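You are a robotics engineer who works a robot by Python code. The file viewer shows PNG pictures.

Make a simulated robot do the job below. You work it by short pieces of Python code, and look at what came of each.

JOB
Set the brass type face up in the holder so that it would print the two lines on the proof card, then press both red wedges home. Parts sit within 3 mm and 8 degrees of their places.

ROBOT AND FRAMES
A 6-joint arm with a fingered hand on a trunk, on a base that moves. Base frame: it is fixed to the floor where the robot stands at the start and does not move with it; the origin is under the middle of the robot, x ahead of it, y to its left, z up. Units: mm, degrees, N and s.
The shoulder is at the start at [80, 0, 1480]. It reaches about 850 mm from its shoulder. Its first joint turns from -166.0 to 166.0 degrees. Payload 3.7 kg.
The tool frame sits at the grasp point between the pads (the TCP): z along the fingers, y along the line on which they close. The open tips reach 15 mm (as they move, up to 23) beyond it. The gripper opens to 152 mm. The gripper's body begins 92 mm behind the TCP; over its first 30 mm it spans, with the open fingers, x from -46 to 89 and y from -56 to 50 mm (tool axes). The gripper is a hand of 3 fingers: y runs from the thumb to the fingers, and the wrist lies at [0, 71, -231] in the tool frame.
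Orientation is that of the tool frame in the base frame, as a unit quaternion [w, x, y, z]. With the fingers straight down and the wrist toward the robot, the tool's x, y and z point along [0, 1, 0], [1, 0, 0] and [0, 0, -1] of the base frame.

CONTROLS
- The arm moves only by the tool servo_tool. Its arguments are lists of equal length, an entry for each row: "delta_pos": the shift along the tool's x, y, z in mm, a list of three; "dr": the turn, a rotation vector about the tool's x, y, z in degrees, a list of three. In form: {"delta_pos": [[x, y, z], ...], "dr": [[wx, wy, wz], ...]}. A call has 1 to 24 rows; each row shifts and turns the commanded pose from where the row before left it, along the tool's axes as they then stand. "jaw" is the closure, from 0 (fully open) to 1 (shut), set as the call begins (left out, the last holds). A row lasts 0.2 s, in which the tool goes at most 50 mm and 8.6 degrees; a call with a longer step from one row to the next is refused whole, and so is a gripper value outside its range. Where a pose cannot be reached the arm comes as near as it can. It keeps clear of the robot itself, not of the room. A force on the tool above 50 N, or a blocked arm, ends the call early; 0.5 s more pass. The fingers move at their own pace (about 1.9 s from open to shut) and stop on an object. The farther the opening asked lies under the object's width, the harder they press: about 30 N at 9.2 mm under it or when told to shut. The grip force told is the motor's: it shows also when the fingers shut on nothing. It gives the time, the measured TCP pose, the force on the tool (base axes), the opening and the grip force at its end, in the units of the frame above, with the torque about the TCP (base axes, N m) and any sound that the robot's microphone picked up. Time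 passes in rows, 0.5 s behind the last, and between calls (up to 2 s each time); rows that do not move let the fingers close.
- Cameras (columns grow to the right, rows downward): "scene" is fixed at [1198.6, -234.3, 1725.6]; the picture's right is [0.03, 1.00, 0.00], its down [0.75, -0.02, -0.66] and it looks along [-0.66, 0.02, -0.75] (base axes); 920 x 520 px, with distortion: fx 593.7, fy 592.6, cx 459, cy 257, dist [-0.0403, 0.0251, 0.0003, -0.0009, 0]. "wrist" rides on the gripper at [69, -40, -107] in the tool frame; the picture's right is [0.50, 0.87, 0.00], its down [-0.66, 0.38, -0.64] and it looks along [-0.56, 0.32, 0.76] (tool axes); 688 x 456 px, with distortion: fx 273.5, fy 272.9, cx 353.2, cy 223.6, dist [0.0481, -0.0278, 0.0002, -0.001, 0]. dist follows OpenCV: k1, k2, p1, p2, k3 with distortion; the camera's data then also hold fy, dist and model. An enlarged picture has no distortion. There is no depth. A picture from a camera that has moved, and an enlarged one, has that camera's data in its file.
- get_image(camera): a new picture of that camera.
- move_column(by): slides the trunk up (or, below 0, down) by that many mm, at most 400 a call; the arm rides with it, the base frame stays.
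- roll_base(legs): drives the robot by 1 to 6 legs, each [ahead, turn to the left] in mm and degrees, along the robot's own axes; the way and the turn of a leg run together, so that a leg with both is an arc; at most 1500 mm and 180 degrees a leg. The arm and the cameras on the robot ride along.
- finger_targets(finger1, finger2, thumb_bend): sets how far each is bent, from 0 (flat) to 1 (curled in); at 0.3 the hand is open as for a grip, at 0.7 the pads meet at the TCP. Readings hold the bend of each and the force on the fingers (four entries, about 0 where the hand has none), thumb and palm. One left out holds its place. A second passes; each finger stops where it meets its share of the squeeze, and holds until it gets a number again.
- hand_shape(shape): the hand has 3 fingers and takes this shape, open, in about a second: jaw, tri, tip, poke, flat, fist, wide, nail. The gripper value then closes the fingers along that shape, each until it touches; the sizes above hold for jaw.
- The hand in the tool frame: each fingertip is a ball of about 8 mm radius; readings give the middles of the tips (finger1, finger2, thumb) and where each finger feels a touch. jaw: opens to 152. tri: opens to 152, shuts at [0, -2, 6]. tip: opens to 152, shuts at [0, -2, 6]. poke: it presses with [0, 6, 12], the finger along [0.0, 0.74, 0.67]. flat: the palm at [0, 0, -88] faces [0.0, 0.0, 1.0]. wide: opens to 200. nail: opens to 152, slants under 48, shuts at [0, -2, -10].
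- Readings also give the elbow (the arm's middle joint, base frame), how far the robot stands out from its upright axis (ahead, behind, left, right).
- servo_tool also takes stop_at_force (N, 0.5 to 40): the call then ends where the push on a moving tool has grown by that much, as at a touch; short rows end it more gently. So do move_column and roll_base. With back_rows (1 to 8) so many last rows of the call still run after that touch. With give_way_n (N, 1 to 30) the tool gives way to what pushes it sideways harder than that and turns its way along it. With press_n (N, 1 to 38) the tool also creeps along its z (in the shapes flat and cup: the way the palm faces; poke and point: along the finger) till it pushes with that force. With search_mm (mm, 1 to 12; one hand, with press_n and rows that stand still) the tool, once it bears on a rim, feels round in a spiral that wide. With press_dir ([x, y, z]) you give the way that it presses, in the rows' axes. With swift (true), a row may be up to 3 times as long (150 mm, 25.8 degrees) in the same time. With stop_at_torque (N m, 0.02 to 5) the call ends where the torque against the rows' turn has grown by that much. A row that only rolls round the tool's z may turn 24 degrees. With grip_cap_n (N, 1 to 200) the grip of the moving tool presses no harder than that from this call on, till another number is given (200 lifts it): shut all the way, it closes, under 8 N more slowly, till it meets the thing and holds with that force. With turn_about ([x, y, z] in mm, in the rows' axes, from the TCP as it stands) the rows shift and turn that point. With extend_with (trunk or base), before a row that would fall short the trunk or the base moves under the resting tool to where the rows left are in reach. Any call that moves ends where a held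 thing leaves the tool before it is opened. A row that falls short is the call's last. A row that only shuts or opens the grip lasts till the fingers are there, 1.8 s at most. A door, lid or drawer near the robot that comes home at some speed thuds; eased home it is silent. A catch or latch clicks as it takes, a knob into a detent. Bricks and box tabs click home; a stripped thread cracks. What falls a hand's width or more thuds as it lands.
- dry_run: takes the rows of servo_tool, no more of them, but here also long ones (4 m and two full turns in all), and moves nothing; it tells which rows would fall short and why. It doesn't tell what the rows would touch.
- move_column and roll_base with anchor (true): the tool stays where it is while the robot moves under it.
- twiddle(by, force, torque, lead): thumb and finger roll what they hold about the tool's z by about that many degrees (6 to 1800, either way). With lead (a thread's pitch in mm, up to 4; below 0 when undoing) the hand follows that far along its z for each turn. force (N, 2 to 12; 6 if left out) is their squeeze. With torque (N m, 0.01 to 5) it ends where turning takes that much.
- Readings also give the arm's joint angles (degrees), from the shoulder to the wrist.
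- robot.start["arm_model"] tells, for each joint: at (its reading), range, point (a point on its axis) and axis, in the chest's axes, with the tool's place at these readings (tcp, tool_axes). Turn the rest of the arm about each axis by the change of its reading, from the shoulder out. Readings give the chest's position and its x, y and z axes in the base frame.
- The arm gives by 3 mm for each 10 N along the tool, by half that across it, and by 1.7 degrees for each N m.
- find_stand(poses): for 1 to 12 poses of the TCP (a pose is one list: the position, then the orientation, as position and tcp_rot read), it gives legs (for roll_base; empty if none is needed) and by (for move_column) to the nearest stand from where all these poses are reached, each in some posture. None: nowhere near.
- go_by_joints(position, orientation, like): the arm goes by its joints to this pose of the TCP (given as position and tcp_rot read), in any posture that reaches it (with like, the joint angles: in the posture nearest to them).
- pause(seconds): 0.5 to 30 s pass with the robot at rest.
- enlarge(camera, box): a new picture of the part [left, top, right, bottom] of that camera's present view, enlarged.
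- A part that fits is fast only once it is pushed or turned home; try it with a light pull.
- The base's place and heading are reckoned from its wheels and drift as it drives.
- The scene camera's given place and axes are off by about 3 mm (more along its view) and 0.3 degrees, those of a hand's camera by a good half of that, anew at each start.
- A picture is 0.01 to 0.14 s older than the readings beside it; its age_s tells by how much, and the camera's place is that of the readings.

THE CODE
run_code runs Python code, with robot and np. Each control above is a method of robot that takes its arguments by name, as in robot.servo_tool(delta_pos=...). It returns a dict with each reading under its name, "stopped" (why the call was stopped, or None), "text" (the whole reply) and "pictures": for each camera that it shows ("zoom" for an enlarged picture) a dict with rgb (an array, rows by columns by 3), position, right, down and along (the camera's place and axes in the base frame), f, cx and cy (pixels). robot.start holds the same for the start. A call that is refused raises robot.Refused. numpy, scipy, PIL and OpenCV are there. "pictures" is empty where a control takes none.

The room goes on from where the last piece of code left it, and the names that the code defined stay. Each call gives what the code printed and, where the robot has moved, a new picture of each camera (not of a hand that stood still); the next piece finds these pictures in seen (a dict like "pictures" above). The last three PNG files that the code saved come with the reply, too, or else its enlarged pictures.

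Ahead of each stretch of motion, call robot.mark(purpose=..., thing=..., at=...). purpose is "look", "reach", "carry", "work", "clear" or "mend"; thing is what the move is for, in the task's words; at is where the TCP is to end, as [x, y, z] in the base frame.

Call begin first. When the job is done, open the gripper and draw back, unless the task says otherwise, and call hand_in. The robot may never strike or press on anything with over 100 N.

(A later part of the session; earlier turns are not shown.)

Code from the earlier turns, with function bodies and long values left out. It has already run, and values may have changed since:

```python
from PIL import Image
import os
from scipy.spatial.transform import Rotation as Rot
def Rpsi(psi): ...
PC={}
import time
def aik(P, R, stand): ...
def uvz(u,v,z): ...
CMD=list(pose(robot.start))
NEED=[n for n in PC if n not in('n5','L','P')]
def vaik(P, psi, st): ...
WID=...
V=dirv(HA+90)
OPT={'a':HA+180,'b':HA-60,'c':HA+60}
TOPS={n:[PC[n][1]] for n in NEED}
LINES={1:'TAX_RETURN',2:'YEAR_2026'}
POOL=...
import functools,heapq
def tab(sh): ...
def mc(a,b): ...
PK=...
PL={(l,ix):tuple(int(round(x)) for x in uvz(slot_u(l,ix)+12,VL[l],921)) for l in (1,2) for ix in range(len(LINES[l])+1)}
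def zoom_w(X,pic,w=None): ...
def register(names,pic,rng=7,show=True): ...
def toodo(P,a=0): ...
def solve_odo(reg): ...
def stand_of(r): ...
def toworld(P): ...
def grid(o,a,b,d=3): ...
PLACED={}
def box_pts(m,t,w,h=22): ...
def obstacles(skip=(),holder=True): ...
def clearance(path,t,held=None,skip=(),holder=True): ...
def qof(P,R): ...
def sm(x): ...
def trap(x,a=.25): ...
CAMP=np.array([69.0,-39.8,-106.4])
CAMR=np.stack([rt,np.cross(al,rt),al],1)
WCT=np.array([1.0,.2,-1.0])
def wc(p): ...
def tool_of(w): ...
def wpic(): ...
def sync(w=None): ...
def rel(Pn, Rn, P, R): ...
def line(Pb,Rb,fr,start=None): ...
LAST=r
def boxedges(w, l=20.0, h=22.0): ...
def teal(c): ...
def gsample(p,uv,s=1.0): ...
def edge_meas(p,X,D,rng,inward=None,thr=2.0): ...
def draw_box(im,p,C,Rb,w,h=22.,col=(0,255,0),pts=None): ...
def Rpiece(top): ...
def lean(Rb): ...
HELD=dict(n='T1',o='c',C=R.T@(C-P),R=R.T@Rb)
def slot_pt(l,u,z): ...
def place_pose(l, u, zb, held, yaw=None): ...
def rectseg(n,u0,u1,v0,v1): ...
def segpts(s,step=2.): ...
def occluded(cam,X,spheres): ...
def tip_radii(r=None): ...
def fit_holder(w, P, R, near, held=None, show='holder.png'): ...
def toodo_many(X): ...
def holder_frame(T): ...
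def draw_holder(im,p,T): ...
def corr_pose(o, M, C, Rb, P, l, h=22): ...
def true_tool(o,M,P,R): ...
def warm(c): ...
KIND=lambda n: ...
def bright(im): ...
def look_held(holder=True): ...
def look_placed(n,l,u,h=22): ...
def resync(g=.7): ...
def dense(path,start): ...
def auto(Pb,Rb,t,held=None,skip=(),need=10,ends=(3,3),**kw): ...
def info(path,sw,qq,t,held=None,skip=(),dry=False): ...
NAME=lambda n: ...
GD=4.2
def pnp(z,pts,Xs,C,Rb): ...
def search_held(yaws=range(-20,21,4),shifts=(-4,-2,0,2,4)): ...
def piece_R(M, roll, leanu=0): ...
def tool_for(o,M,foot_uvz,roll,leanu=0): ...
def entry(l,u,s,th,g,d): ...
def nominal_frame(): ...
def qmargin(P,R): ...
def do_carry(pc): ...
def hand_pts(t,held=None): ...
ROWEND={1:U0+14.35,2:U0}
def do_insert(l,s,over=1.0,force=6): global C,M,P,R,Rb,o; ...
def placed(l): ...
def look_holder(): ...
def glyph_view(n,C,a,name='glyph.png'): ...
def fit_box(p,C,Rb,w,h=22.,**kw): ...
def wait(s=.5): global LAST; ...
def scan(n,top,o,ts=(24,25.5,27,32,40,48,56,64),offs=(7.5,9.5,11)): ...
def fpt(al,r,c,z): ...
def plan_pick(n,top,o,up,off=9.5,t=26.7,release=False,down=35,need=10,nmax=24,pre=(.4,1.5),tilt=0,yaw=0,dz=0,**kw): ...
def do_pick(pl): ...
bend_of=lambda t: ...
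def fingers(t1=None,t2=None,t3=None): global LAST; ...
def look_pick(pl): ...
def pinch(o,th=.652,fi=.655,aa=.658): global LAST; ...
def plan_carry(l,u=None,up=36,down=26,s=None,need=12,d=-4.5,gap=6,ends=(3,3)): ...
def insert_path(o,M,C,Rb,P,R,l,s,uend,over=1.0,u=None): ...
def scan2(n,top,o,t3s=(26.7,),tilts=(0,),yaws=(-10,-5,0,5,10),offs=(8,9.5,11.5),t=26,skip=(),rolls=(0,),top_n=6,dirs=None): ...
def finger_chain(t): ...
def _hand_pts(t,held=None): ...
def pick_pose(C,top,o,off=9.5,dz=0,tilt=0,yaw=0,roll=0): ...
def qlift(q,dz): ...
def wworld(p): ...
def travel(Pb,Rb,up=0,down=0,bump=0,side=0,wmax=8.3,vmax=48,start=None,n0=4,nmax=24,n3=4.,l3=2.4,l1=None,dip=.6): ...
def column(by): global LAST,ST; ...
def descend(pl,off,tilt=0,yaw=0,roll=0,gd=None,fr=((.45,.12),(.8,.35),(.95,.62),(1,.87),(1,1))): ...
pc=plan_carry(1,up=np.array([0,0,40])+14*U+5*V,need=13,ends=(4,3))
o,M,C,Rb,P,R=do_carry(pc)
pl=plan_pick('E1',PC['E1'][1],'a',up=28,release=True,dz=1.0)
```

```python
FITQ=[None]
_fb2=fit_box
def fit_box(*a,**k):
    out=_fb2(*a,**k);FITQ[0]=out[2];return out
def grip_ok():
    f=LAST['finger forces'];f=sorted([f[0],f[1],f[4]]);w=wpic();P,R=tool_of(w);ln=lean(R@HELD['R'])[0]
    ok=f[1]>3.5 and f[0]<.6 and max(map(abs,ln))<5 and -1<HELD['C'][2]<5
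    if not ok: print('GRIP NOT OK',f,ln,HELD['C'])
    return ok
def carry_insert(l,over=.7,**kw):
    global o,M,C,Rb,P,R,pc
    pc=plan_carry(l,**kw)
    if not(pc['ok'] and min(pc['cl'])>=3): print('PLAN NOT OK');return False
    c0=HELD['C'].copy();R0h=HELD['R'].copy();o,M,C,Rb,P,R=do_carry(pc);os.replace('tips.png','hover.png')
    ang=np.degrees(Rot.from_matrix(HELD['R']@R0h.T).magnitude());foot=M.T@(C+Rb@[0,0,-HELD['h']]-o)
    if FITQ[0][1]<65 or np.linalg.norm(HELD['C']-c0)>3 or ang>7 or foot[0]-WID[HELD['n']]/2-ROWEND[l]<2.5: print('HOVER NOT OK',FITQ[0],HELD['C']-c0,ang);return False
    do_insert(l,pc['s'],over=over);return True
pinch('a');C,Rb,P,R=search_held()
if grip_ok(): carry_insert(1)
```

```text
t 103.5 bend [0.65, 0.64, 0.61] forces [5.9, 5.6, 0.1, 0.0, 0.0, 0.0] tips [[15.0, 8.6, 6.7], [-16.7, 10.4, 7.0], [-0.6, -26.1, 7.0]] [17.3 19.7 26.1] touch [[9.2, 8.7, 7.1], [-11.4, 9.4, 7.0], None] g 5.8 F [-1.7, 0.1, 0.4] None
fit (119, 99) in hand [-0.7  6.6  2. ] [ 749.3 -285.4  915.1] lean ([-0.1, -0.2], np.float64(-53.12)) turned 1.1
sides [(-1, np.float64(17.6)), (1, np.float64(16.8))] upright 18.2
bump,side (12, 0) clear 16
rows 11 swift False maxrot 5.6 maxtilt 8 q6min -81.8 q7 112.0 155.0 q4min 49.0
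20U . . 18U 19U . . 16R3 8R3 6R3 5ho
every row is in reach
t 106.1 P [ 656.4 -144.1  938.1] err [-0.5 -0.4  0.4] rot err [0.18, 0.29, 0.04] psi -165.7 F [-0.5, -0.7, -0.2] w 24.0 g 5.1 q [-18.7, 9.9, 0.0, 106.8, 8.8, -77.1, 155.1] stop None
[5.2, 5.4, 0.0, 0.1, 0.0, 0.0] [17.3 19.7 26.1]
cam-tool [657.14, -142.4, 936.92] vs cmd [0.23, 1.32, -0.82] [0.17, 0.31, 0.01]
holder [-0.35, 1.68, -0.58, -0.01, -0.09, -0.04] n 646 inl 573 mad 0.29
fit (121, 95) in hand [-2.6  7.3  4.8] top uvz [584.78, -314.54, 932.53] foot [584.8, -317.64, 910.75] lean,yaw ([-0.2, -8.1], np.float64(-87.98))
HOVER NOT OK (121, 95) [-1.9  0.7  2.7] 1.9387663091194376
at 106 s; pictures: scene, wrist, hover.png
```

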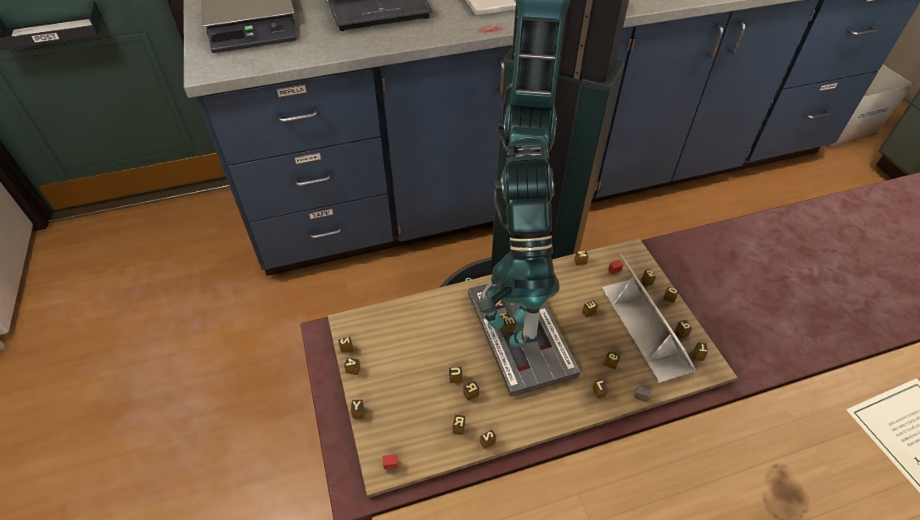

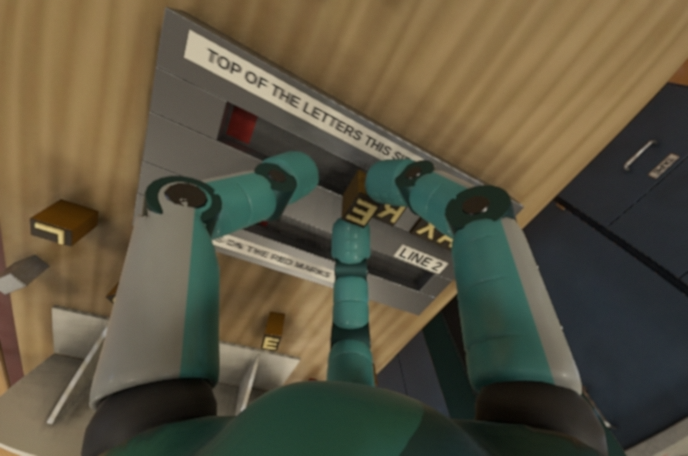

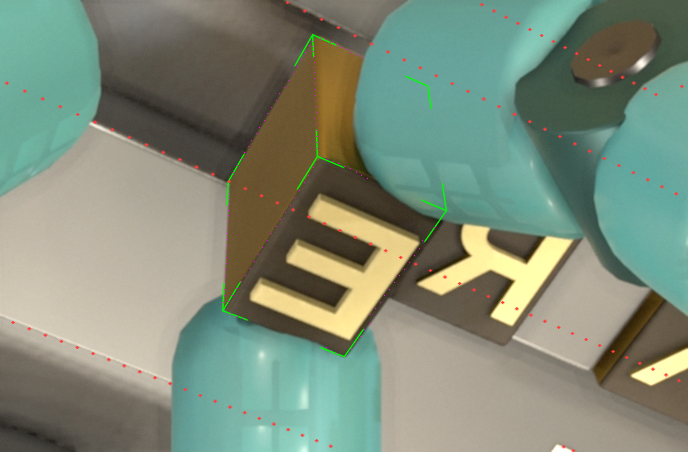

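```python
PAIR={'a':(0,1),'b':(1,2),'c':(0,2)}
def fuse(Ct,Rt,prev):
    # slide along the camera ray: agree with the fingertips' middle (oblique views) and the earlier depth
    cam=CAMP+CAMR@WCT;d=(Ct-cam)/np.linalg.norm(Ct-cam);i,j=PAIR[HELD['o']];tp=np.array(LAST['fingertips']);ax=Rt[:,0]
    mid=(tp[i]+tp[j])/2+.8*np.array([-.866,.5,0]);c=Ct+Rt@[0,0,-4.5]
    k=d@ax;num=(k*((mid-c)@ax))/.5**2+((prev-Ct)@d)/1.2**2;den=k*k/.5**2+1/1.2**2+1/1.5**2
    return Ct+d*num/den
def look_held(holder=True,fit=True):
    w,P,R=sync();n=HELD['n'];h=HELD.get('h',22)
    z=zoom_w(P+R@(HELD['C']+[0,0,6]),w,125)
    C,Rb,q,pts=fit_box(z,P+R@HELD['C'],R@HELD['R'],WID[n],h,taper=n[0]=='W',prior=(1.5,8),kind=KIND(n))
    im=bright(z['rgb']);draw_box(im,z,C,Rb,WID[n]*HELD['sc'],h*HELD['sc'],pts=pts);o=M=None
    raw=R.T@(C-P);HELD['C'],HELD['R']=fuse(raw,R.T@Rb,HELD['C']),R.T@Rb;C=P+R@HELD['C']
    if holder:
        T,x=fit_holder(w,P,R,C,HELD);o,M=holder_frame(T);foot=C+Rb@[0,0,-h];draw_holder(im,z,T)
        print('fit',q,'raw',raw,'in hand',HELD['C'],'top uvz',(M.T@(C-o)).round(2).tolist(),'foot',(M.T@(foot-o)).round(2).tolist(),'lean,yaw',lean(M.T@Rb))
    else: print('fit',q,'in hand',HELD['C'],C,lean(Rb))
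    Image.fromarray(im).save('tips.png')
    return o,M,C,Rb,P,R
HELD['C']=np.array([-.7,6.6,2.4]);o,M,C,Rb,P,R=look_held()
do_insert(1,pc['s'],over=.7)
```

```text
cam-tool [657.14, -142.4, 936.92] vs cmd [0.23, 1.32, -0.82] [0.17, 0.31, 0.01]
holder [-0.35, 1.68, -0.58, -0.01, -0.08, -0.04] n 644 inl 568 mad 0.29
fit (119, 99) raw [-3.1  7.5  5.2] in hand [-1.8  6.7  3.3] top uvz [585.35, -315.08, 934.11] foot [585.43, -318.53, 912.38] lean,yaw ([-0.1, -9.0], np.float64(-88.09))
zf 899.4 slide 7.2 qmargin 14.6
t 108.8 P [ 651.9 -148.2  924.5] err [ 1.   0.4 -0.2] rot err [-0.11, 0.15, 0.03] psi -167.6 F [1.6, 0.7, -0.4] w 23.6 g 5.5 q [-13.1, 11.1, 0.0, 102.8, 17.5, -78.3, 155.4] stop None
[5.4, 5.5, 0.0, 0.1, 0.0, 0.1] [17.3 19.7 26.1]
cam-tool [653.12, -147.85, 924.75] vs cmd [2.2, 0.79, 0.01] [-0.04, 0.1, 0.07]
holder [0.79, 0.26, 0.06, -0.02, -0.05, 0.01] n 614 inl 478 mad 0.31
fit (93, 65) raw [-3.7  7.7  6.5] in hand [-2.1  6.7  4. ] top uvz [579.39, -316.55, 920.89] foot [579.76, -316.16, 898.89] lean,yaw ([1.0, 1.0], np.float64(-90.24))
wanted u 578.9800000000001
at 109 s; pictures: scene, wrist, tips.png
```

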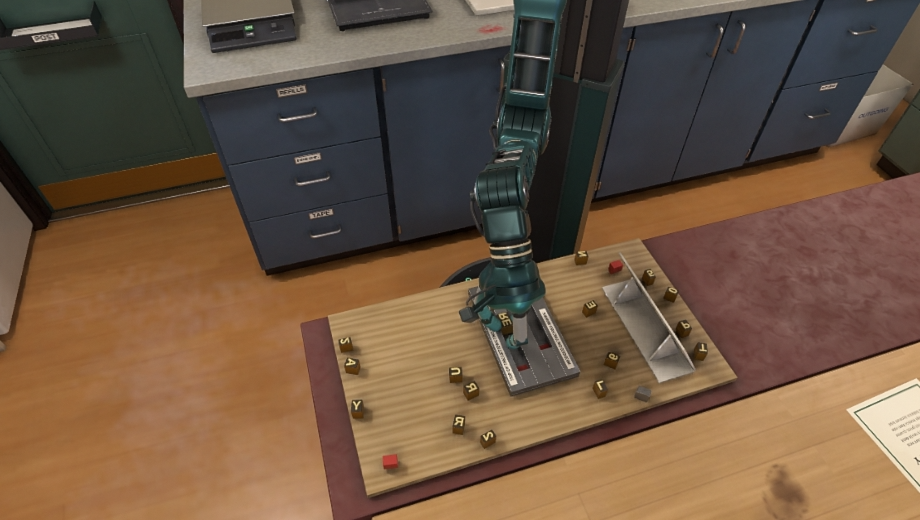

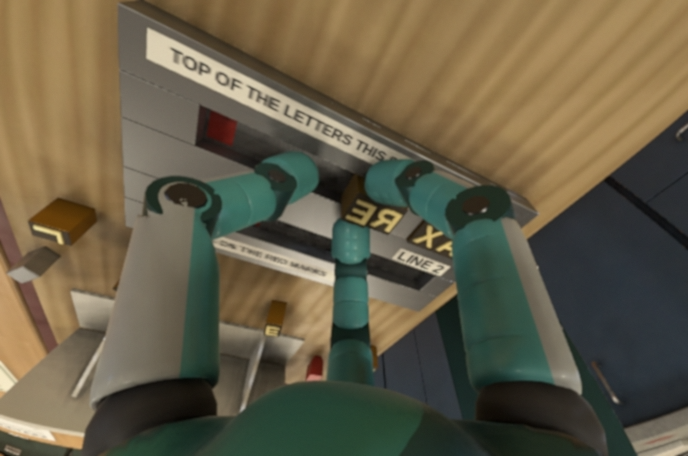

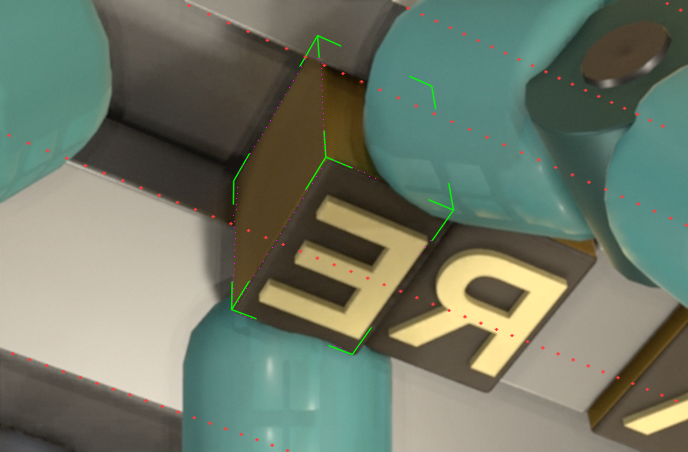

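```python
def fuse(Ct,Rt,prev):
    cam=CAMP+CAMR@WCT;d=(Ct-cam)/np.linalg.norm(Ct-cam);i,j=PAIR[HELD['o']];tp=np.array(LAST['fingertips']);ax=Rt[:,0]
    mid=(tp[i]+tp[j])/2+.4*np.array([-.866,.5,0]);c=Ct+Rt@[0,0,-4.5]
    k=d@ax;num=(k*((mid-c)@ax))/.5**2+((prev-Ct)@d)/1.1**2;den=k*k/.5**2+1/1.1**2+1/2.**2
    return Ct+d*num/den
placed(1)
scan2('T2',PC['T2'][1],'a',offs=(9.5,11.5),yaws=(-5,0,5),t=25.5,t3s=(25.5,),top_n=3)
def plan_hover(n,top,o,off,t=25.5,tilt=0,yaw=0,roll=0,DG=np.array([0,0,1.]),hh=22,up=28,down=20,release=True,need=13,**kw):
    resync();C,a=toodo(PC[n][0],top);Pg,Rg=pick_pose(C,a,o,off,6.2-GD,tilt,yaw,roll);jaw=None if np.ndim(t) else round((84-t)/75.4,3)
    pre=[(CMD[0]+[0,0,z],CMD[1]) for z in (.4,1.5)] if release else []
    path,sw,qq=auto(Pg+DG*hh,Rg,t,up=up,down=DG*down,start=pre[-1] if pre else None,nmax=24-len(pre),need=need,ends=(3,2),**kw)
    path=pre+path;ok,cl=info(path,sw,qq,t);return dict(n=n,top=top,o=o,path=path,sw=sw,ok=ok,cl=cl[3:],Pg=Pg,jaw=jaw,off=off)
pl=plan_hover('T2',PC['T2'][1],'a',11.5,down=60,DG=np.array([0,0,1.])+.1*V);print(np.array([p for p,_ in pl['path']]).round().tolist())
```

```text
T2 (3, 25.5, 0, 0, 0, 11.5, np.float64(40.0), [(3, 'P'), (8, 'P'), (12, 'card'), (17, 'card'), (22, 'card')])
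T2 (3, 25.5, 0, 0, -5, 11.5, np.float64(42.2), [(3, 'card'), (7, 'card'), (11, 'card'), (16, 'card'), (21, 'card')])
T2 (2, 25.5, 0, 0, 0, 9.5, np.float64(39.7), [(2, 'P'), (7, 'card'), (11, 'card'), (16, 'card'), (21, 'card')])
bump,side (60, 0) clear 19
rows 18 swift False maxrot 7.5 maxtilt 10 q6min -87.8 q7 156.0 126.0 q4min 69.0
2E1 2E1 6E1 20R3 . . . . . . . . . . . . 20T2 12T2
every row is in reach
[[652.0, -148.0, 925.0], [652.0, -148.0, 926.0], [652.0, -148.0, 936.0], [653.0, -147.0, 952.0], [665.0, -138.0, 965.0], [687.0, -118.0, 983.0], [714.0, -88.0, 1007.0], [734.0, -52.0, 1027.0], [747.0, -14.0, 1039.0], [752.0, 25.0, 1044.0], [750.0, 65.0, 1040.0], [740.0, 104.0, 1030.0], [724.0, 141.0, 1017.0], [709.0, 168.0, 1005.0], [700.0, 181.0, 989.0], [700.0, 181.0, 968.0], [700.0, 179.0, 947.0], [700.0, 178.0, 938.0]]
at 109 s; pictures: scene, wrist
```

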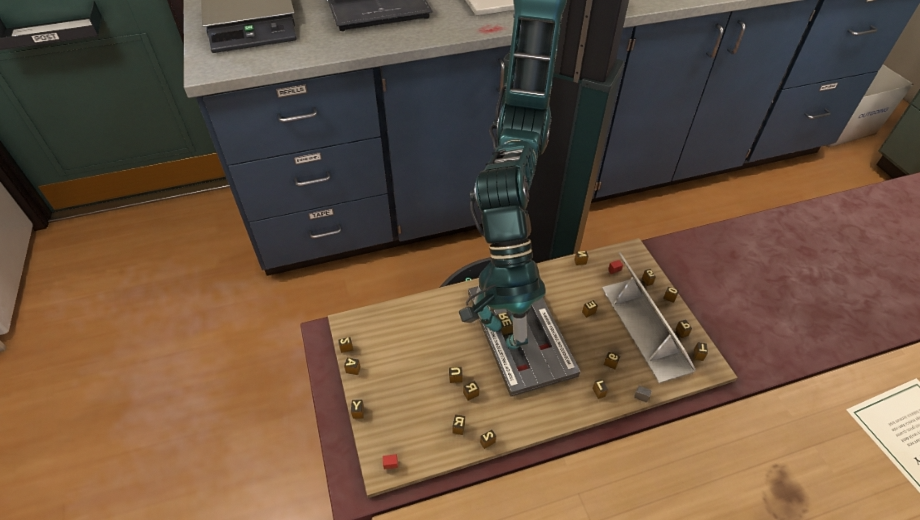

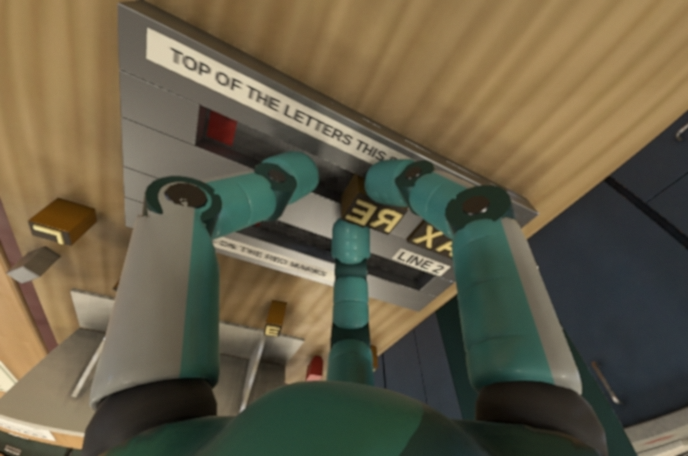

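```python
e=do_pick(pl);look_holder()
```

```text
t 113.5 P [698.8 176.1 936.5] err [-1.4 -1.6 -1.4] rot err [0.23, -0.03, -0.29] psi -103.0 F [-0.5, -0.2, -0.1] w 33.4 g 0.0 q [-50.2, 33.0, 0.0, 69.9, 32.4, -78.8, 126.2] stop None
[[22.2, 12.2, 6.2], [-21.6, 13.4, 5.9], [-0.8, -26.4, 6.8]] [0.61, 0.61, 0.61] [0.1, 0.1, 0.0, 0.0, 0.0, 0.0]
cam-tool [698.97, 177.98, 936.31] vs cmd [-1.27, 0.28, -1.59] [0.22, -0.0, -0.19]
rect [-0.4  0.1  0. ] [14.37, 19.78, 3.36] box (135, 100) dz -1.19 scale 0.9956 yaw err 0.9 off 13.45 side 1.65 top in tool z 23.02
at 114 s; pictures: scene, wrist, pick.png, holder.png
```

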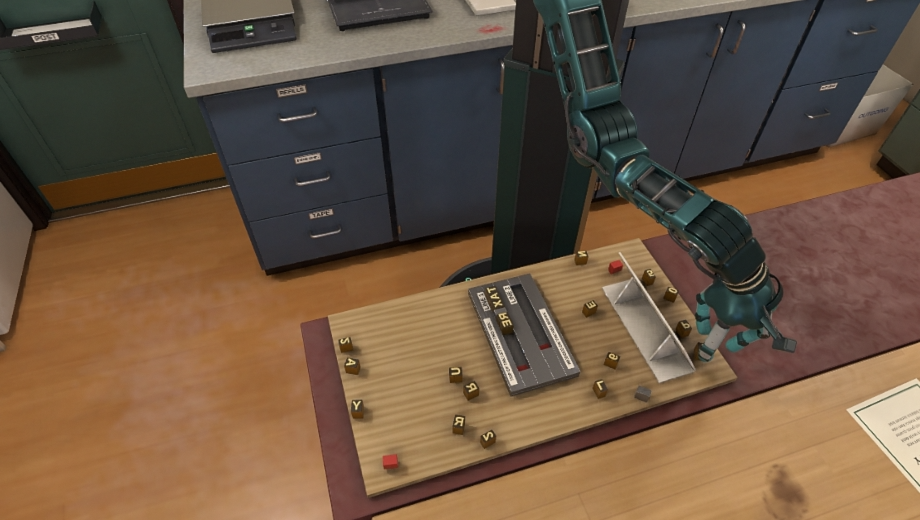

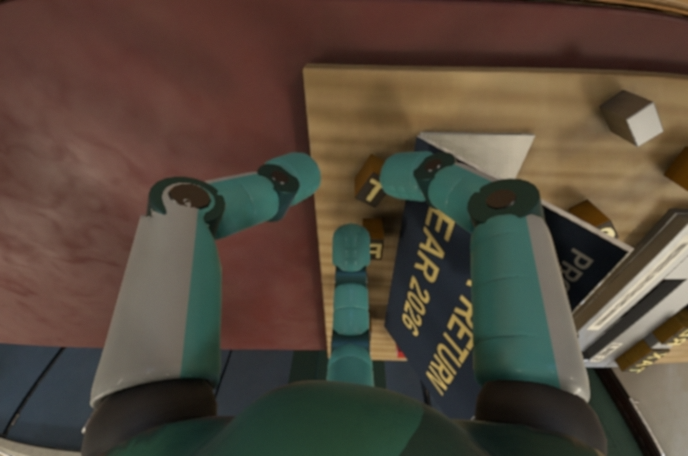

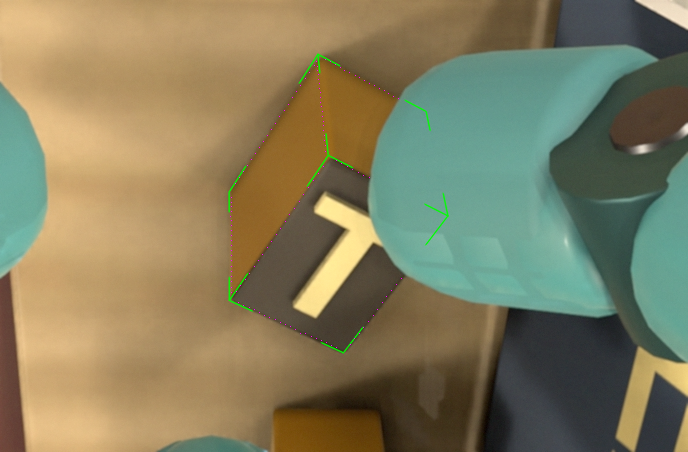

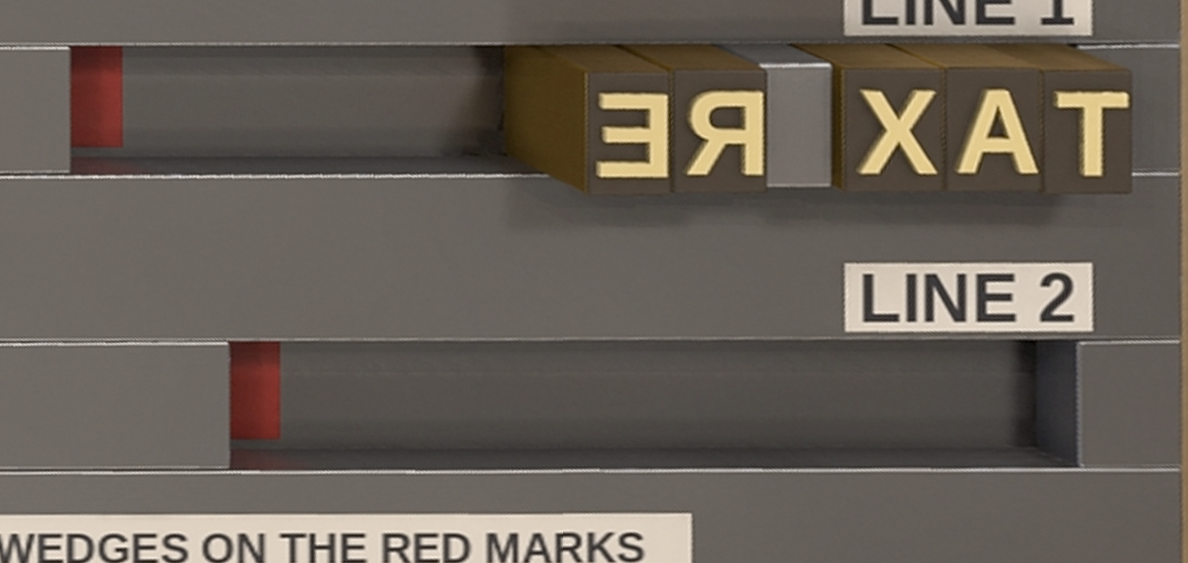

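```python
ROWEND[1]=586.0;WID['T2']=14.4
e=descend(pl,11.3,gd=4.0)
if .3<e[2]<3.6 and abs(e[1])<2 and 7<e[0]<13:
    pinch('a');C,Rb,P,R=search_held()
    if grip_ok(): carry_insert(1,up=np.array([0,0,75.])+8*V,ends=(4,3))
```

```text
[(8, 'T2'), (5, 'T2'), (2, 'T2'), (2, 'T2'), (2, 'T2')]
t 115.0 P [698.9 173.9 917.2] err [-2.3 -1.4  0.1] rot err [-0.12, 0.04, -0.3] psi -102.0 F [-0.2, 1.5, 0.1] w 33.4 g 0.1 q [-50.0, 32.9, 0.0, 65.9, 32.8, -76.0, 123.1] stop None
[0.1, 0.0, 0.0, 0.1, 0.0, 0.1]
cam-tool [698.41, 174.16, 918.05] vs cmd [-2.83, -1.11, 0.97] [-0.15, -0.01, -0.36]
rect [-3.  -1.1  0. ] [14.54, 20.06, 3.95] box (157, 89) dz 1.88 scale 1.0145 yaw err 0.8 off 11.11 side -0.06 top in tool z 3.85
at 115 s; pictures: scene, wrist, pick.png
```

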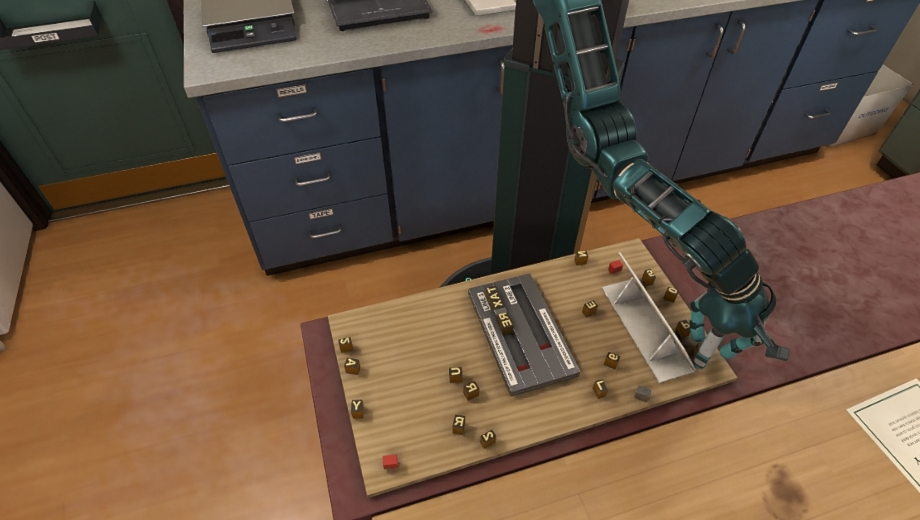

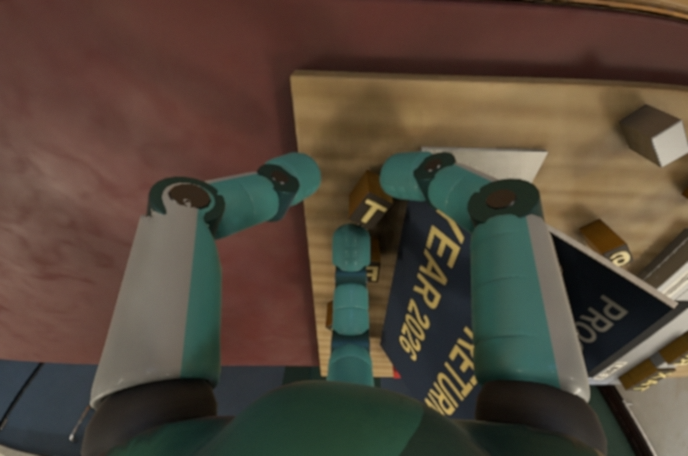

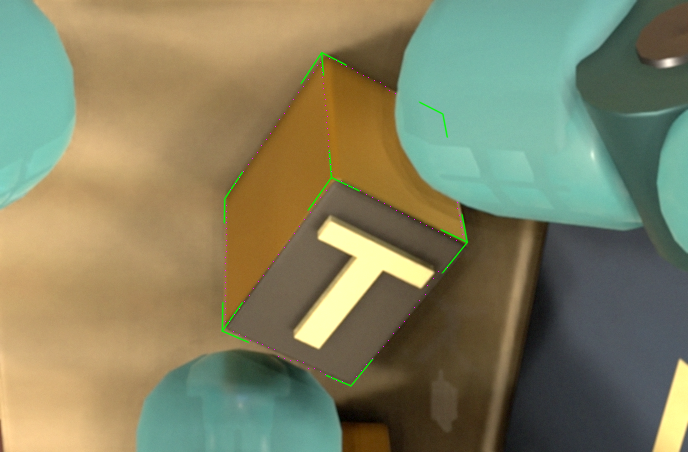

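```python
cam=CAMP+CAMR@WCT;HELD['C']=cam+(HELD['C']-cam)*1.007/HELD['sc'];HELD['sc']=1.007
pinch('a');C,Rb,P,R=search_held()
if grip_ok(): carry_insert(1,up=np.array([0,0,75.])+8*V,ends=(4,3))
```

```text
t 116.2 bend [0.65, 0.65, 0.61] forces [6.2, 6.0, 0.0, 0.0, 0.0, 0.1] tips [[16.1, 9.4, 7.0], [-16.4, 9.2, 5.6], [-0.8, -26.4, 6.8]] [18.6 18.8 26.4] touch [[9.7, 9.0, 7.4], [-10.0, 9.0, 6.2], None] g 5.7 F [0.2, -1.2, -0.4] None
fit (100, 87) in hand [0.6 8.6 1.3] [697.2 165.5 916.8] lean ([-0.4, 1.9], np.float64(-11.75)) turned -0.4
sides [(-1, np.float64(17.9)), (1, np.float64(16.8))] upright 18.4
bump,side (60, 0.2) clear 12
rows 20 swift False maxrot 6.9 maxtilt 9 q6min -87.8 q7 125.0 154.0 q4min 68.0
17ca . . . . 20ca . . . . . . . . . . 17E1 8E1 6E1 5ho
every row is in reach
t 120.7 P [ 675.5 -141.5  936. ] err [ 2.2  0.6 -1. ] rot err [0.06, -0.08, 0.37] psi -164.3 F [-0.8, 0.2, -1.2] w 23.4 g 5.7 q [-11.1, 16.9, 0.0, 96.4, 24.9, -80.8, 153.6] stop None
[5.9, 5.8, 0.0, 0.0, 0.0, 0.0] [18.6 18.8 26.4]
cam-tool [675.89, -140.5, 936.32] vs cmd [2.57, 1.58, -0.66] [0.02, -0.11, 0.32]
holder [0.38, 1.49, 0.35, -0.0, -0.0, -0.02] n 537 inl 390 mad 0.37
fit (114, 81) raw [-0.9  9.1  2.9] in hand [-0.3  8.7  1.9] top uvz [601.28, -318.99, 934.22] foot [601.65, -316.25, 912.39] lean,yaw ([1.2, 7.1], np.float64(-87.76))
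zf 900.7 slide 9.1 qmargin 15.5
t 123.6 P [ 666.7 -141.4  924.4] err [ 2.2  1.7 -1. ] rot err [0.1, 0.14, 0.28] psi -166.6 F [3.4, -0.1, 0.4] w 23.3 g 7.0 q [-15.0, 13.3, 0.0, 99.9, 15.9, -77.4, 155.6] stop None
[7.4, 6.1, 0.1, 0.1, 0.0, 0.0] [18.6 18.8 26.4]
cam-tool [667.1, -142.35, 924.56] vs cmd [2.61, 0.72, -0.85] [0.18, 0.0, 0.28]
holder [-0.45, 0.36, 0.26, -0.01, -0.26, 0.05] n 562 inl 421 mad 0.32
fit (99, 70) raw [-0.8  8.6  2.9] in hand [-0.5  8.3  2.4] top uvz [593.73, -317.21, 922.15] foot [594.07, -317.22, 900.16] lean,yaw ([0.9, -0.0], np.float64(-89.34))
wanted u 593.2
at 124 s; pictures: scene, wrist, hover.png, tips.png
```

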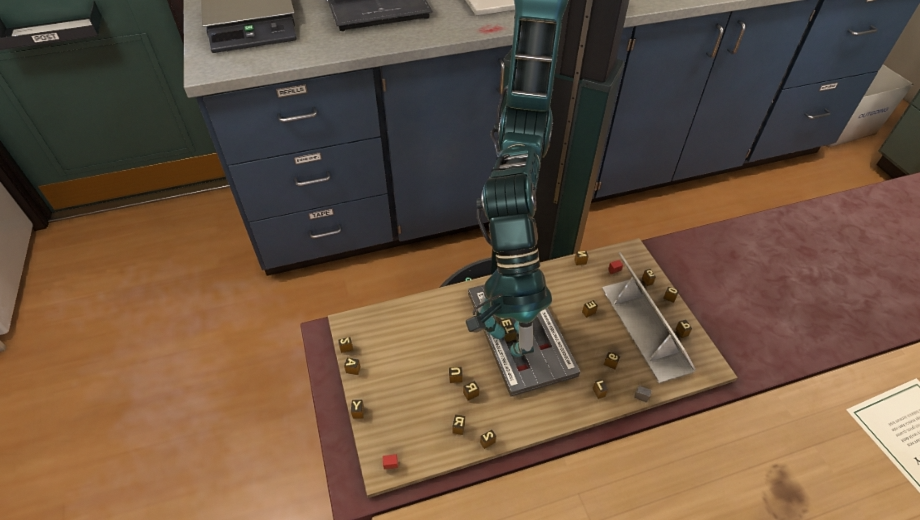

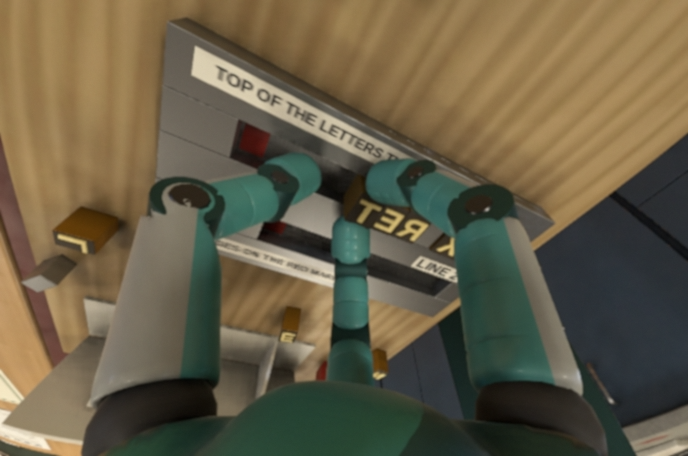

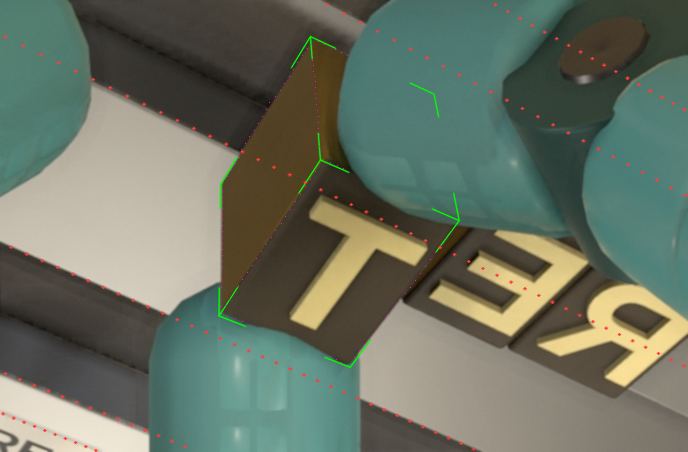

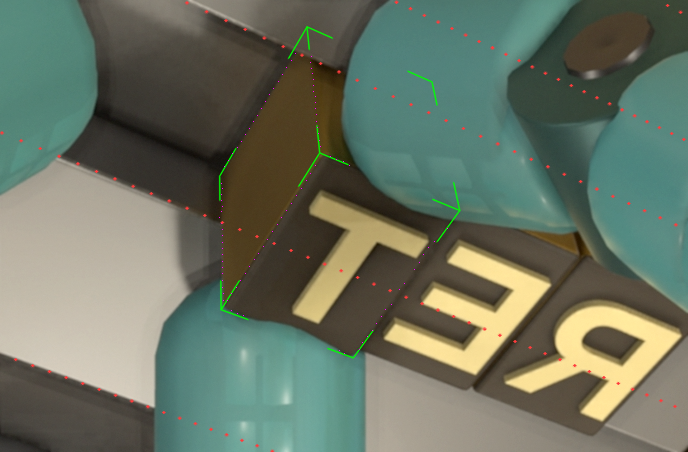

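```python
placed(1)
_v=vaik
def vaik2(P,psi,st):
    q,sl,el=aik(P,Rpsi(psi),st);return min(q[5]+113,169-abs(q[6]),sl-6,140-q[3]),q
HH=(1480,1410,1340,1270)
@functools.lru_cache(None)
def ev(P,psi,sh,h=1480):
    b=uvz(*sh,0)-[80,0,0];st=(b[0],b[1],0,h)
    m1,q=vaik2([P[0],P[1],P[2]],psi,st);m2,q=vaik2([P[0],P[1],P[2]+25],psi,st);return min(m1,m2),q
def plan(shs,qstart,used0,i0,j0,h0):
    pq=[(0,0,0,(i0,j0,0,frozenset(used0),None,h0),qstart,[])];done=set();cnt=0
    while pq:
        _,_,c,s,q,path=heapq.heappop(pq)
        if s in done: continue
        done.add(s);i,j,k,used,last,h=s
        if len(used)==21: return c,path
        if k+1<len(shs): cnt+=1;heapq.heappush(pq,(c+6-4*len(used),cnt,c+6,(i,j,k+1,used,last,h),q,path+['MOVE']))
        fin=i>=10 and j>=9
        for l,ix in((1,i),(2,j)):
            N=len(LINES[l])
            if ix>N or (ix==N and not fin): continue
            ch=LINES[l][ix] if ix<N else 'W'
            for n in POOL[ch]:
                if n in used or (n=='R1' and 'U' not in used) or (n=='S1' and 'A1' not in used) or (n=='S2' and 'R2' not in used): continue
                for t in TOPS[n]:
                    for o in OPT:
                        best={}
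                        for h1 in HH:
                            m1,q1=ev(*PK[n,t,o],shs[k],h1)
                            if m1<0: continue
                            for h2 in HH:
                                m2,q2=ev(PL[l,ix],round(OPT[o]),shs[k],h2)
                                if m2<0: continue
                                cc=c+mc(q,q1)+mc(q1,q2)+max(0,5-m1)*.8+max(0,6-m2)*.8+2*(h1!=h)+2*(h1!=h2)+1.2*(o!='a')
                                if h2 not in best or cc<best[h2][0]: best[h2]=(cc,h1,m1,m2,q1,q2)
                        for h2,(cc,h1,m1,m2,q1,q2) in best.items():
                            cnt+=1;heapq.heappush(pq,(cc-4*len(used)-4,cnt,cc,(i+(l==1),j+(l==2),k,used|{n},(l,o),h2),q2,path+[(n,l,o,round(t),h1,h2,round(m1),round(m2),round(q1[6]),round(q2[6]))]))
    return 1e9,None
res=[];R_=(211,-139)
for shs in [(R_,)]+[(R_,(u,v)) for u in (210,230) for v in (-360,-400,-430,-460,-500,-540)]:
    c,p=plan(shs,np.array(LAST['joint angles']),set(PLACED),7,0,1410)
    if p: res.append((round(c,1),shs,p))
res.sort(key=lambda r:r[0])
for r in res[:14]:print(r[:2])
for k in (0,1):
    print()
    for x in res[k][2]:print(x)
```

```text
(np.float64(115.6), ((211, -139), (210, -430)))

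('U', 1, 'a', -87, 1410, 1410, 13, 14, 156, 155)
MOVE
('R2', 1, 'a', 168, 1410, 1480, 2, 8, -64, -161)
('Y', 2, 'a', -179, 1480, 1480, 20, 24, -88, -145)
('E2', 2, 'b', 116, 1480, 1480, 17, 4, -88, 87)
('A1', 2, 'b', 78, 1480, 1480, 22, 5, -108, 86)
('N', 1, 'a', -85, 1480, 1480, 28, 8, -114, -161)
('R1', 2, 'b', 115, 1480, 1480, 35, 5, -117, 85)
('G2', 2, 'b', 244, 1270, 1480, 17, 6, 126, 83)
('S1', 2, 'a', -75, 1480, 1480, 18, 18, 151, -151)
('n0', 2, 'a', 238, 1270, 1480, 3, 17, -92, -152)
('S2', 2, 'b', 119, 1480, 1480, 8, 9, -115, 79)
('n6', 2, 'a', 61, 1340, 1340, 2, 8, 78, -161)
('W1', 1, 'b', 96, 1340, 1480, 21, 10, -124, 69)
('W2', 2, 'b', 111, 1480, 1480, 10, 11, -70, 76)

Traceback (most recent call last):
  File "code103", line 48, in <module>
    for x in res[k][2]:print(x)
             ~~~^^^
IndexError: list index out of range
at 124 s; pictures: none, as the robot has not moved
```

```python
HH=(1480,1440,1400,1340,1280,1220)
YW=(0,-8,8)
def plan(shs,qstart,used0,i0,j0,h0):
    opts={}
    for k,sh in enumerate(shs):
        for n in NEED:
            if n in used0: continue
            opts[k,n]=[(t,o,yw,h,*ev(PK[n,t,o][0],PK[n,t,o][1]+yw,sh,h)) for t in TOPS[n] for o in OPT for yw in YW for h in HH]
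            opts[k,n]=[x for x in opts[k,n] if x[4]>=0]
    pq=[(0,0,0,(i0,j0,0,frozenset(used0),None,h0),qstart,[])];done=set();cnt=0
    while pq:
        _,_,c,s,q,path=heapq.heappop(pq)
        if s in done: continue
        done.add(s);i,j,k,used,last,h=s
        if len(used)==21: return c,path
        if k+1<len(shs): cnt+=1;heapq.heappush(pq,(c+7-5*len(used),cnt,c+7,(i,j,k+1,used,last,h),q,path+['MOVE']))
        fin=i>=10 and j>=9
        for l,ix in((1,i),(2,j)):
            N=len(LINES[l])
            if ix>N or (ix==N and not fin): continue
            ch=LINES[l][ix] if ix<N else 'W'
            for n in POOL[ch]:
                if n in used or (n=='R1' and 'U' not in used) or (n=='S1' and 'A1' not in used): continue
                best={}
                for t,o,yw,h1,m1,q1 in opts[k,n]:
                    for h2 in HH[:4]:
                        m2,q2=ev(PL[l,ix],round(OPT[o])+yw,shs[k],h2)
                        if m2<0: continue
                        cc=c+mc(q,q1)+mc(q1,q2)+max(0,5-m1)*.8+max(0,6-m2)*.8+2*(abs(h1-h)>15)+2*(h1!=h2)+1.2*(o!='a')+.7*(yw!=0)
                        if (o,h2) not in best or cc<best[o,h2][0]: best[o,h2]=(cc,t,yw,h1,m1,m2,q1,q2)
                for (o,h2),(cc,t,yw,h1,m1,m2,q1,q2) in best.items():
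                    cnt+=1;heapq.heappush(pq,(cc-5*len(used)-5,cnt,cc,(i+(l==1),j+(l==2),k,used|{n},(l,o),h2),q2,path+[(n,l,o,round(t),yw,h1,h2,round(m1),round(m2),round(q1[6]),round(q2[6]))]))
    return 1e9,None
res=[];t0=time.time()
for shs in [(R_,)]+[(R_,(u,v)) for u in (212,230) for v in (-370,-400,-430,-460)]:
    c,p=plan(shs,np.array(LAST['joint angles']),set(PLACED),7,0,1410);print(shs,round(c,1),round(time.time()-t0))
    if p: res.append((round(c,1),shs,p))
for r in [res[0],min(res[1:],key=lambda r:r[0])]:
    print(r[:2])
    for x in r[2]:print(x)
```

```text
((211, -139),) 1000000000.0 1
((211, -139), (212, -370)) 118.7 3
((211, -139), (212, -400)) 112.4 4
((211, -139), (212, -430)) 111.6 5
((211, -139), (212, -460)) 110.1 7
((211, -139), (230, -370)) 122.0 7
((211, -139), (230, -400)) 111.4 8
((211, -139), (230, -430)) 108.1 10
((211, -139), (230, -460)) 108.8 11
(np.float64(118.7), ((211, -139), (212, -370)))
('U', 1, 'a', -87, 0, 1400, 1400, 12, 14, 157, 155)
('R1', 1, 'c', 115, -8, 1400, 1480, 11, 9, 85, -71)
MOVE
('Y', 2, 'a', -179, 0, 1480, 1480, 19, 13, -92, -156)
('E2', 2, 'b', 116, -8, 1480, 1480, 13, 2, -89, 87)
('A1', 2, 'b', 78, -8, 1480, 1480, 24, 3, -107, 86)
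('R2', 2, 'a', 168, 0, 1400, 1400, 4, 6, -72, -163)
('G2', 2, 'a', 244, 0, 1280, 1480, 20, 9, -119, -160)
('N', 1, 'a', -85, -8, 1480, 1480, 24, 8, -113, -161)
('S2', 2, 'b', 119, -8, 1480, 1480, 8, 5, -113, 83)
('n0', 2, 'b', 238, -8, 1480, 1480, 20, 6, 149, 82)
('S1', 2, 'a', -75, 0, 1480, 1480, 28, 7, 141, -162)
('n6', 2, 'a', 61, -8, 1400, 1400, 6, 12, 77, -157)
('W1', 1, 'b', 96, 0, 1400, 1480, 32, 6, -122, 64)
('W2', 2, 'b', 111, 0, 1480, 1480, 6, 5, -79, 72)
(np.float64(108.1), ((211, -139), (230, -430)))
('U', 1, 'a', -87, 0, 1400, 1400, 12, 14, 157, 155)
('R1', 1, 'c', 115, -8, 1400, 1480, 11, 9, 85, -71)
MOVE
('Y', 2, 'a', -179, 0, 1480, 1480, 18, 26, -90, -143)
('E2', 2, 'b', 116, -8, 1480, 1480, 11, 8, -81, 95)
('A1', 2, 'b', 78, -8, 1480, 1480, 17, 9, -102, 94)
('R2', 2, 'a', 168, 8, 1440, 1440, 6, 9, -71, -160)
('G2', 2, 'a', 244, 0, 1280, 1480, 14, 20, -111, -149)
('N', 1, 'a', -85, 0, 1480, 1480, 26, 9, -112, -160)
('S2', 2, 'b', 119, 0, 1480, 1480, 25, 6, -117, 84)
('n0', 2, 'b', 238, 0, 1480, 1480, 10, 6, 143, 83)
('S1', 2, 'a', -75, 0, 1480, 1480, 20, 18, 149, -151)
('n6', 2, 'a', 61, -8, 1400, 1480, 10, 26, 81, -143)
('W1', 1, 'b', 96, 0, 1480, 1480, 15, 7, -109, 72)
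('W2', 2, 'b', 111, 0, 1480, 1480, 7, 9, -70, 79)
at 124 s; pictures: none, as the robot has not moved
```

```python
scan2('U',PC['U'][1],'a',offs=(8,9.5,11.5),yaws=(-10,-5,0,5,10),t=25,t3s=(25,),top_n=6)
scan2('R1',PC['R1'][1],'c',offs=(9.5,),yaws=(-8,0),t=26,t3s=(26,),top_n=3,skip=('U',))
```

```text
U (7, 25, 0, 0, -10, 9.5, np.float64(4.3), [(7, 'R1'), (8, 'R1'), (11, 'R1'), (18, 'R1'), (27, 'R1')])
U (7, 25, 0, 0, -10, 8, np.float64(4.3), [(7, 'R1'), (7, 'R1'), (10, 'R1'), (18, 'R1'), (27, 'R1')])
U (6, 25, 0, 0, -5, 11.5, np.float64(10.4), [(6, 'R1'), (6, 'R1'), (10, 'R1'), (17, 'R1'), (26, 'R1')])
U (6, 25, 0, 0, -10, 11.5, np.float64(4.3), [(6, 'R1'), (7, 'R1'), (10, 'R1'), (18, 'R1'), (26, 'R1')])
U (5, 25, 0, 0, -5, 9.5, np.float64(10.4), [(5, 'R1'), (5, 'R1'), (9, 'R1'), (17, 'R1'), (26, 'R1')])
U (4, 25, 0, 0, -5, 8, np.float64(10.4), [(4, 'R1'), (4, 'R1'), (9, 'R1'), (16, 'R1'), (26, 'R1')])
R1 (13, 26, 0, 0, 0, 9.5, np.float64(6.5), [(13, 'R2'), (19, 'R2'), (24, 'R2'), (29, 'R2'), (36, 'R2')])
R1 (16, 26, 0, 0, -8, 9.5, np.float64(20.6), [(16, 'R2'), (21, 'R2'), (26, 'R2'), (31, 'R2'), (37, 'R2')])
at 124 s; pictures: none, as the robot has not moved
```

```python
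WID['U']=14.95
pl=plan_pick('U',PC['U'][1],'a',up=28,release=True,t=26,off=10.3,yaw=-3,dz=.3)
def pick_ok(e,lo=7.,hi=12.5): return .2<e[2]<3.7 and abs(e[1])<2.6 and lo<e[0]<hi
if pl['ok'] and min(pl['cl'])>=2:
    e=do_pick(pl);look_holder()
    if pick_ok(e):
        pinch('a');C,Rb,P,R=search_held()
        if grip_ok(): carry_insert(1)
```

```text
bump,side (0, 0) clear 17
rows 10 swift False maxrot 5.3 maxtilt 1 q6min -82.0 q7 156.0 159.0 q4min 74.0
2ho 2E1 6E1 18T2 17T2 22R1 18U 9U 3U 3U
every row is in reach
t 126.6 P [ 738.2 -233.7  915.2] err [-0.9  0.2 -1. ] rot err [0.08, 0.08, 0.14] psi 179.4 F [-0.3, 0.3, 0.6] w 34.3 g 0.0 q [-7.3, 28.0, 0.0, 74.3, 13.8, -64.8, 158.9] stop None
[[22.2, 13.4, 5.8], [-22.5, 12.9, 6.0], [-0.8, -26.4, 6.8]] [0.61, 0.61, 0.61] [0.1, 0.1, 0.1, 0.0, 0.1, 0.0]
cam-tool [739.47, -234.69, 915.42] vs cmd [0.41, -0.78, -0.78] [0.1, 0.13, 0.03]
rect [0.3 0.3 0. ] [14.91, 19.91, 4.69] box (150, 124) dz 0.38 scale 1.0048 yaw err 4.3 off 10.25 side -1.72 top in tool z 1.66
t 127.9 bend [0.64, 0.65, 0.61] forces [6.2, 6.3, 0.0, 0.0, 0.0, 0.0] tips [[16.6, 9.4, 7.0], [-15.0, 9.0, 7.1], [-0.8, -26.4, 6.8]] [19.1 17.5 26.4] touch [[10.5, 10.1, 6.2], [-9.1, 9.3, 7.2], None] g 6.6 F [-0.7, 0.2, 0.6] None
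fit (109, 91) in hand [0.4 9.3 1.3] [ 730.1 -234.3  916.1] lean ([-0.4, -0.3], np.float64(-89.38)) turned -3.0
sides [(-1, np.float64(16.6)), (1, np.float64(15.4))] upright 17.0
bump,side (0, 0) clear 16
rows 9 swift False maxrot 5.9 maxtilt 8 q6min -78.2 q7 159.0 157.0 q4min 75.0
5R1 14R1 20R1 . 23T2 16T2 8T2 6T2 5ho
every row is in reach
t 130.1 P [ 687.5 -134.   936.8] err [ 0.5  0.2 -0.2] rot err [0.11, 0.12, 0.0] psi -165.5 F [0.0, 0.5, -0.8] w 24.4 g 6.8 q [-20.7, 13.8, 0.0, 100.6, 8.0, -74.0, 156.5] stop None
[6.0, 6.1, 0.0, 0.1, 0.0, 0.0] [19.1 17.6 26.4]
cam-tool [685.58, -133.42, 936.38] vs cmd [-1.46, 0.8, -0.59] [0.1, 0.04, -0.02]
holder [-1.66, 0.9, 0.85, -0.07, -0.22, 0.02] n 512 inl 446 mad 0.26
fit (112, 81) raw [0.2 9.9 2.6] in hand [0.6 9.6 2. ] top uvz [613.67, -315.9, 933.66] foot [614.19, -318.35, 911.8] lean,yaw ([1.4, -6.4], np.float64(-90.79))
zf 900.9 slide 7.0 qmargin 15.5
t 133.0 P [ 682.3 -136.1  924.7] err [ 1.   1.5 -1.3] rot err [-0.08, 0.02, -0.01] psi -164.8 F [3.1, 0.6, -1.6] w 24.4 g 6.4 q [-16.9, 15.2, 0.0, 97.2, 14.9, -76.1, 154.8] stop None
[6.8, 6.5, 0.0, 0.0, 0.1, 0.0] [19.1 17.6 26.4]
cam-tool [682.46, -134.77, 924.36] vs cmd [1.14, 2.79, -1.66] [-0.12, -0.05, -0.11]
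holder [0.38, 2.45, -0.44, -0.0, -0.1, 0.05] n 510 inl 409 mad 0.3
fit (96, 86) raw [-1.7 10.7  5.9] in hand [0.2 9.4 2.8] top uvz [608.13, -316.88, 922.27] foot [608.65, -316.88, 900.28] lean,yaw ([1.4, 0.0], np.float64(-90.38))
wanted u 607.875
at 133 s; pictures: scene, wrist, holder.png, hover.png, tips.png
```

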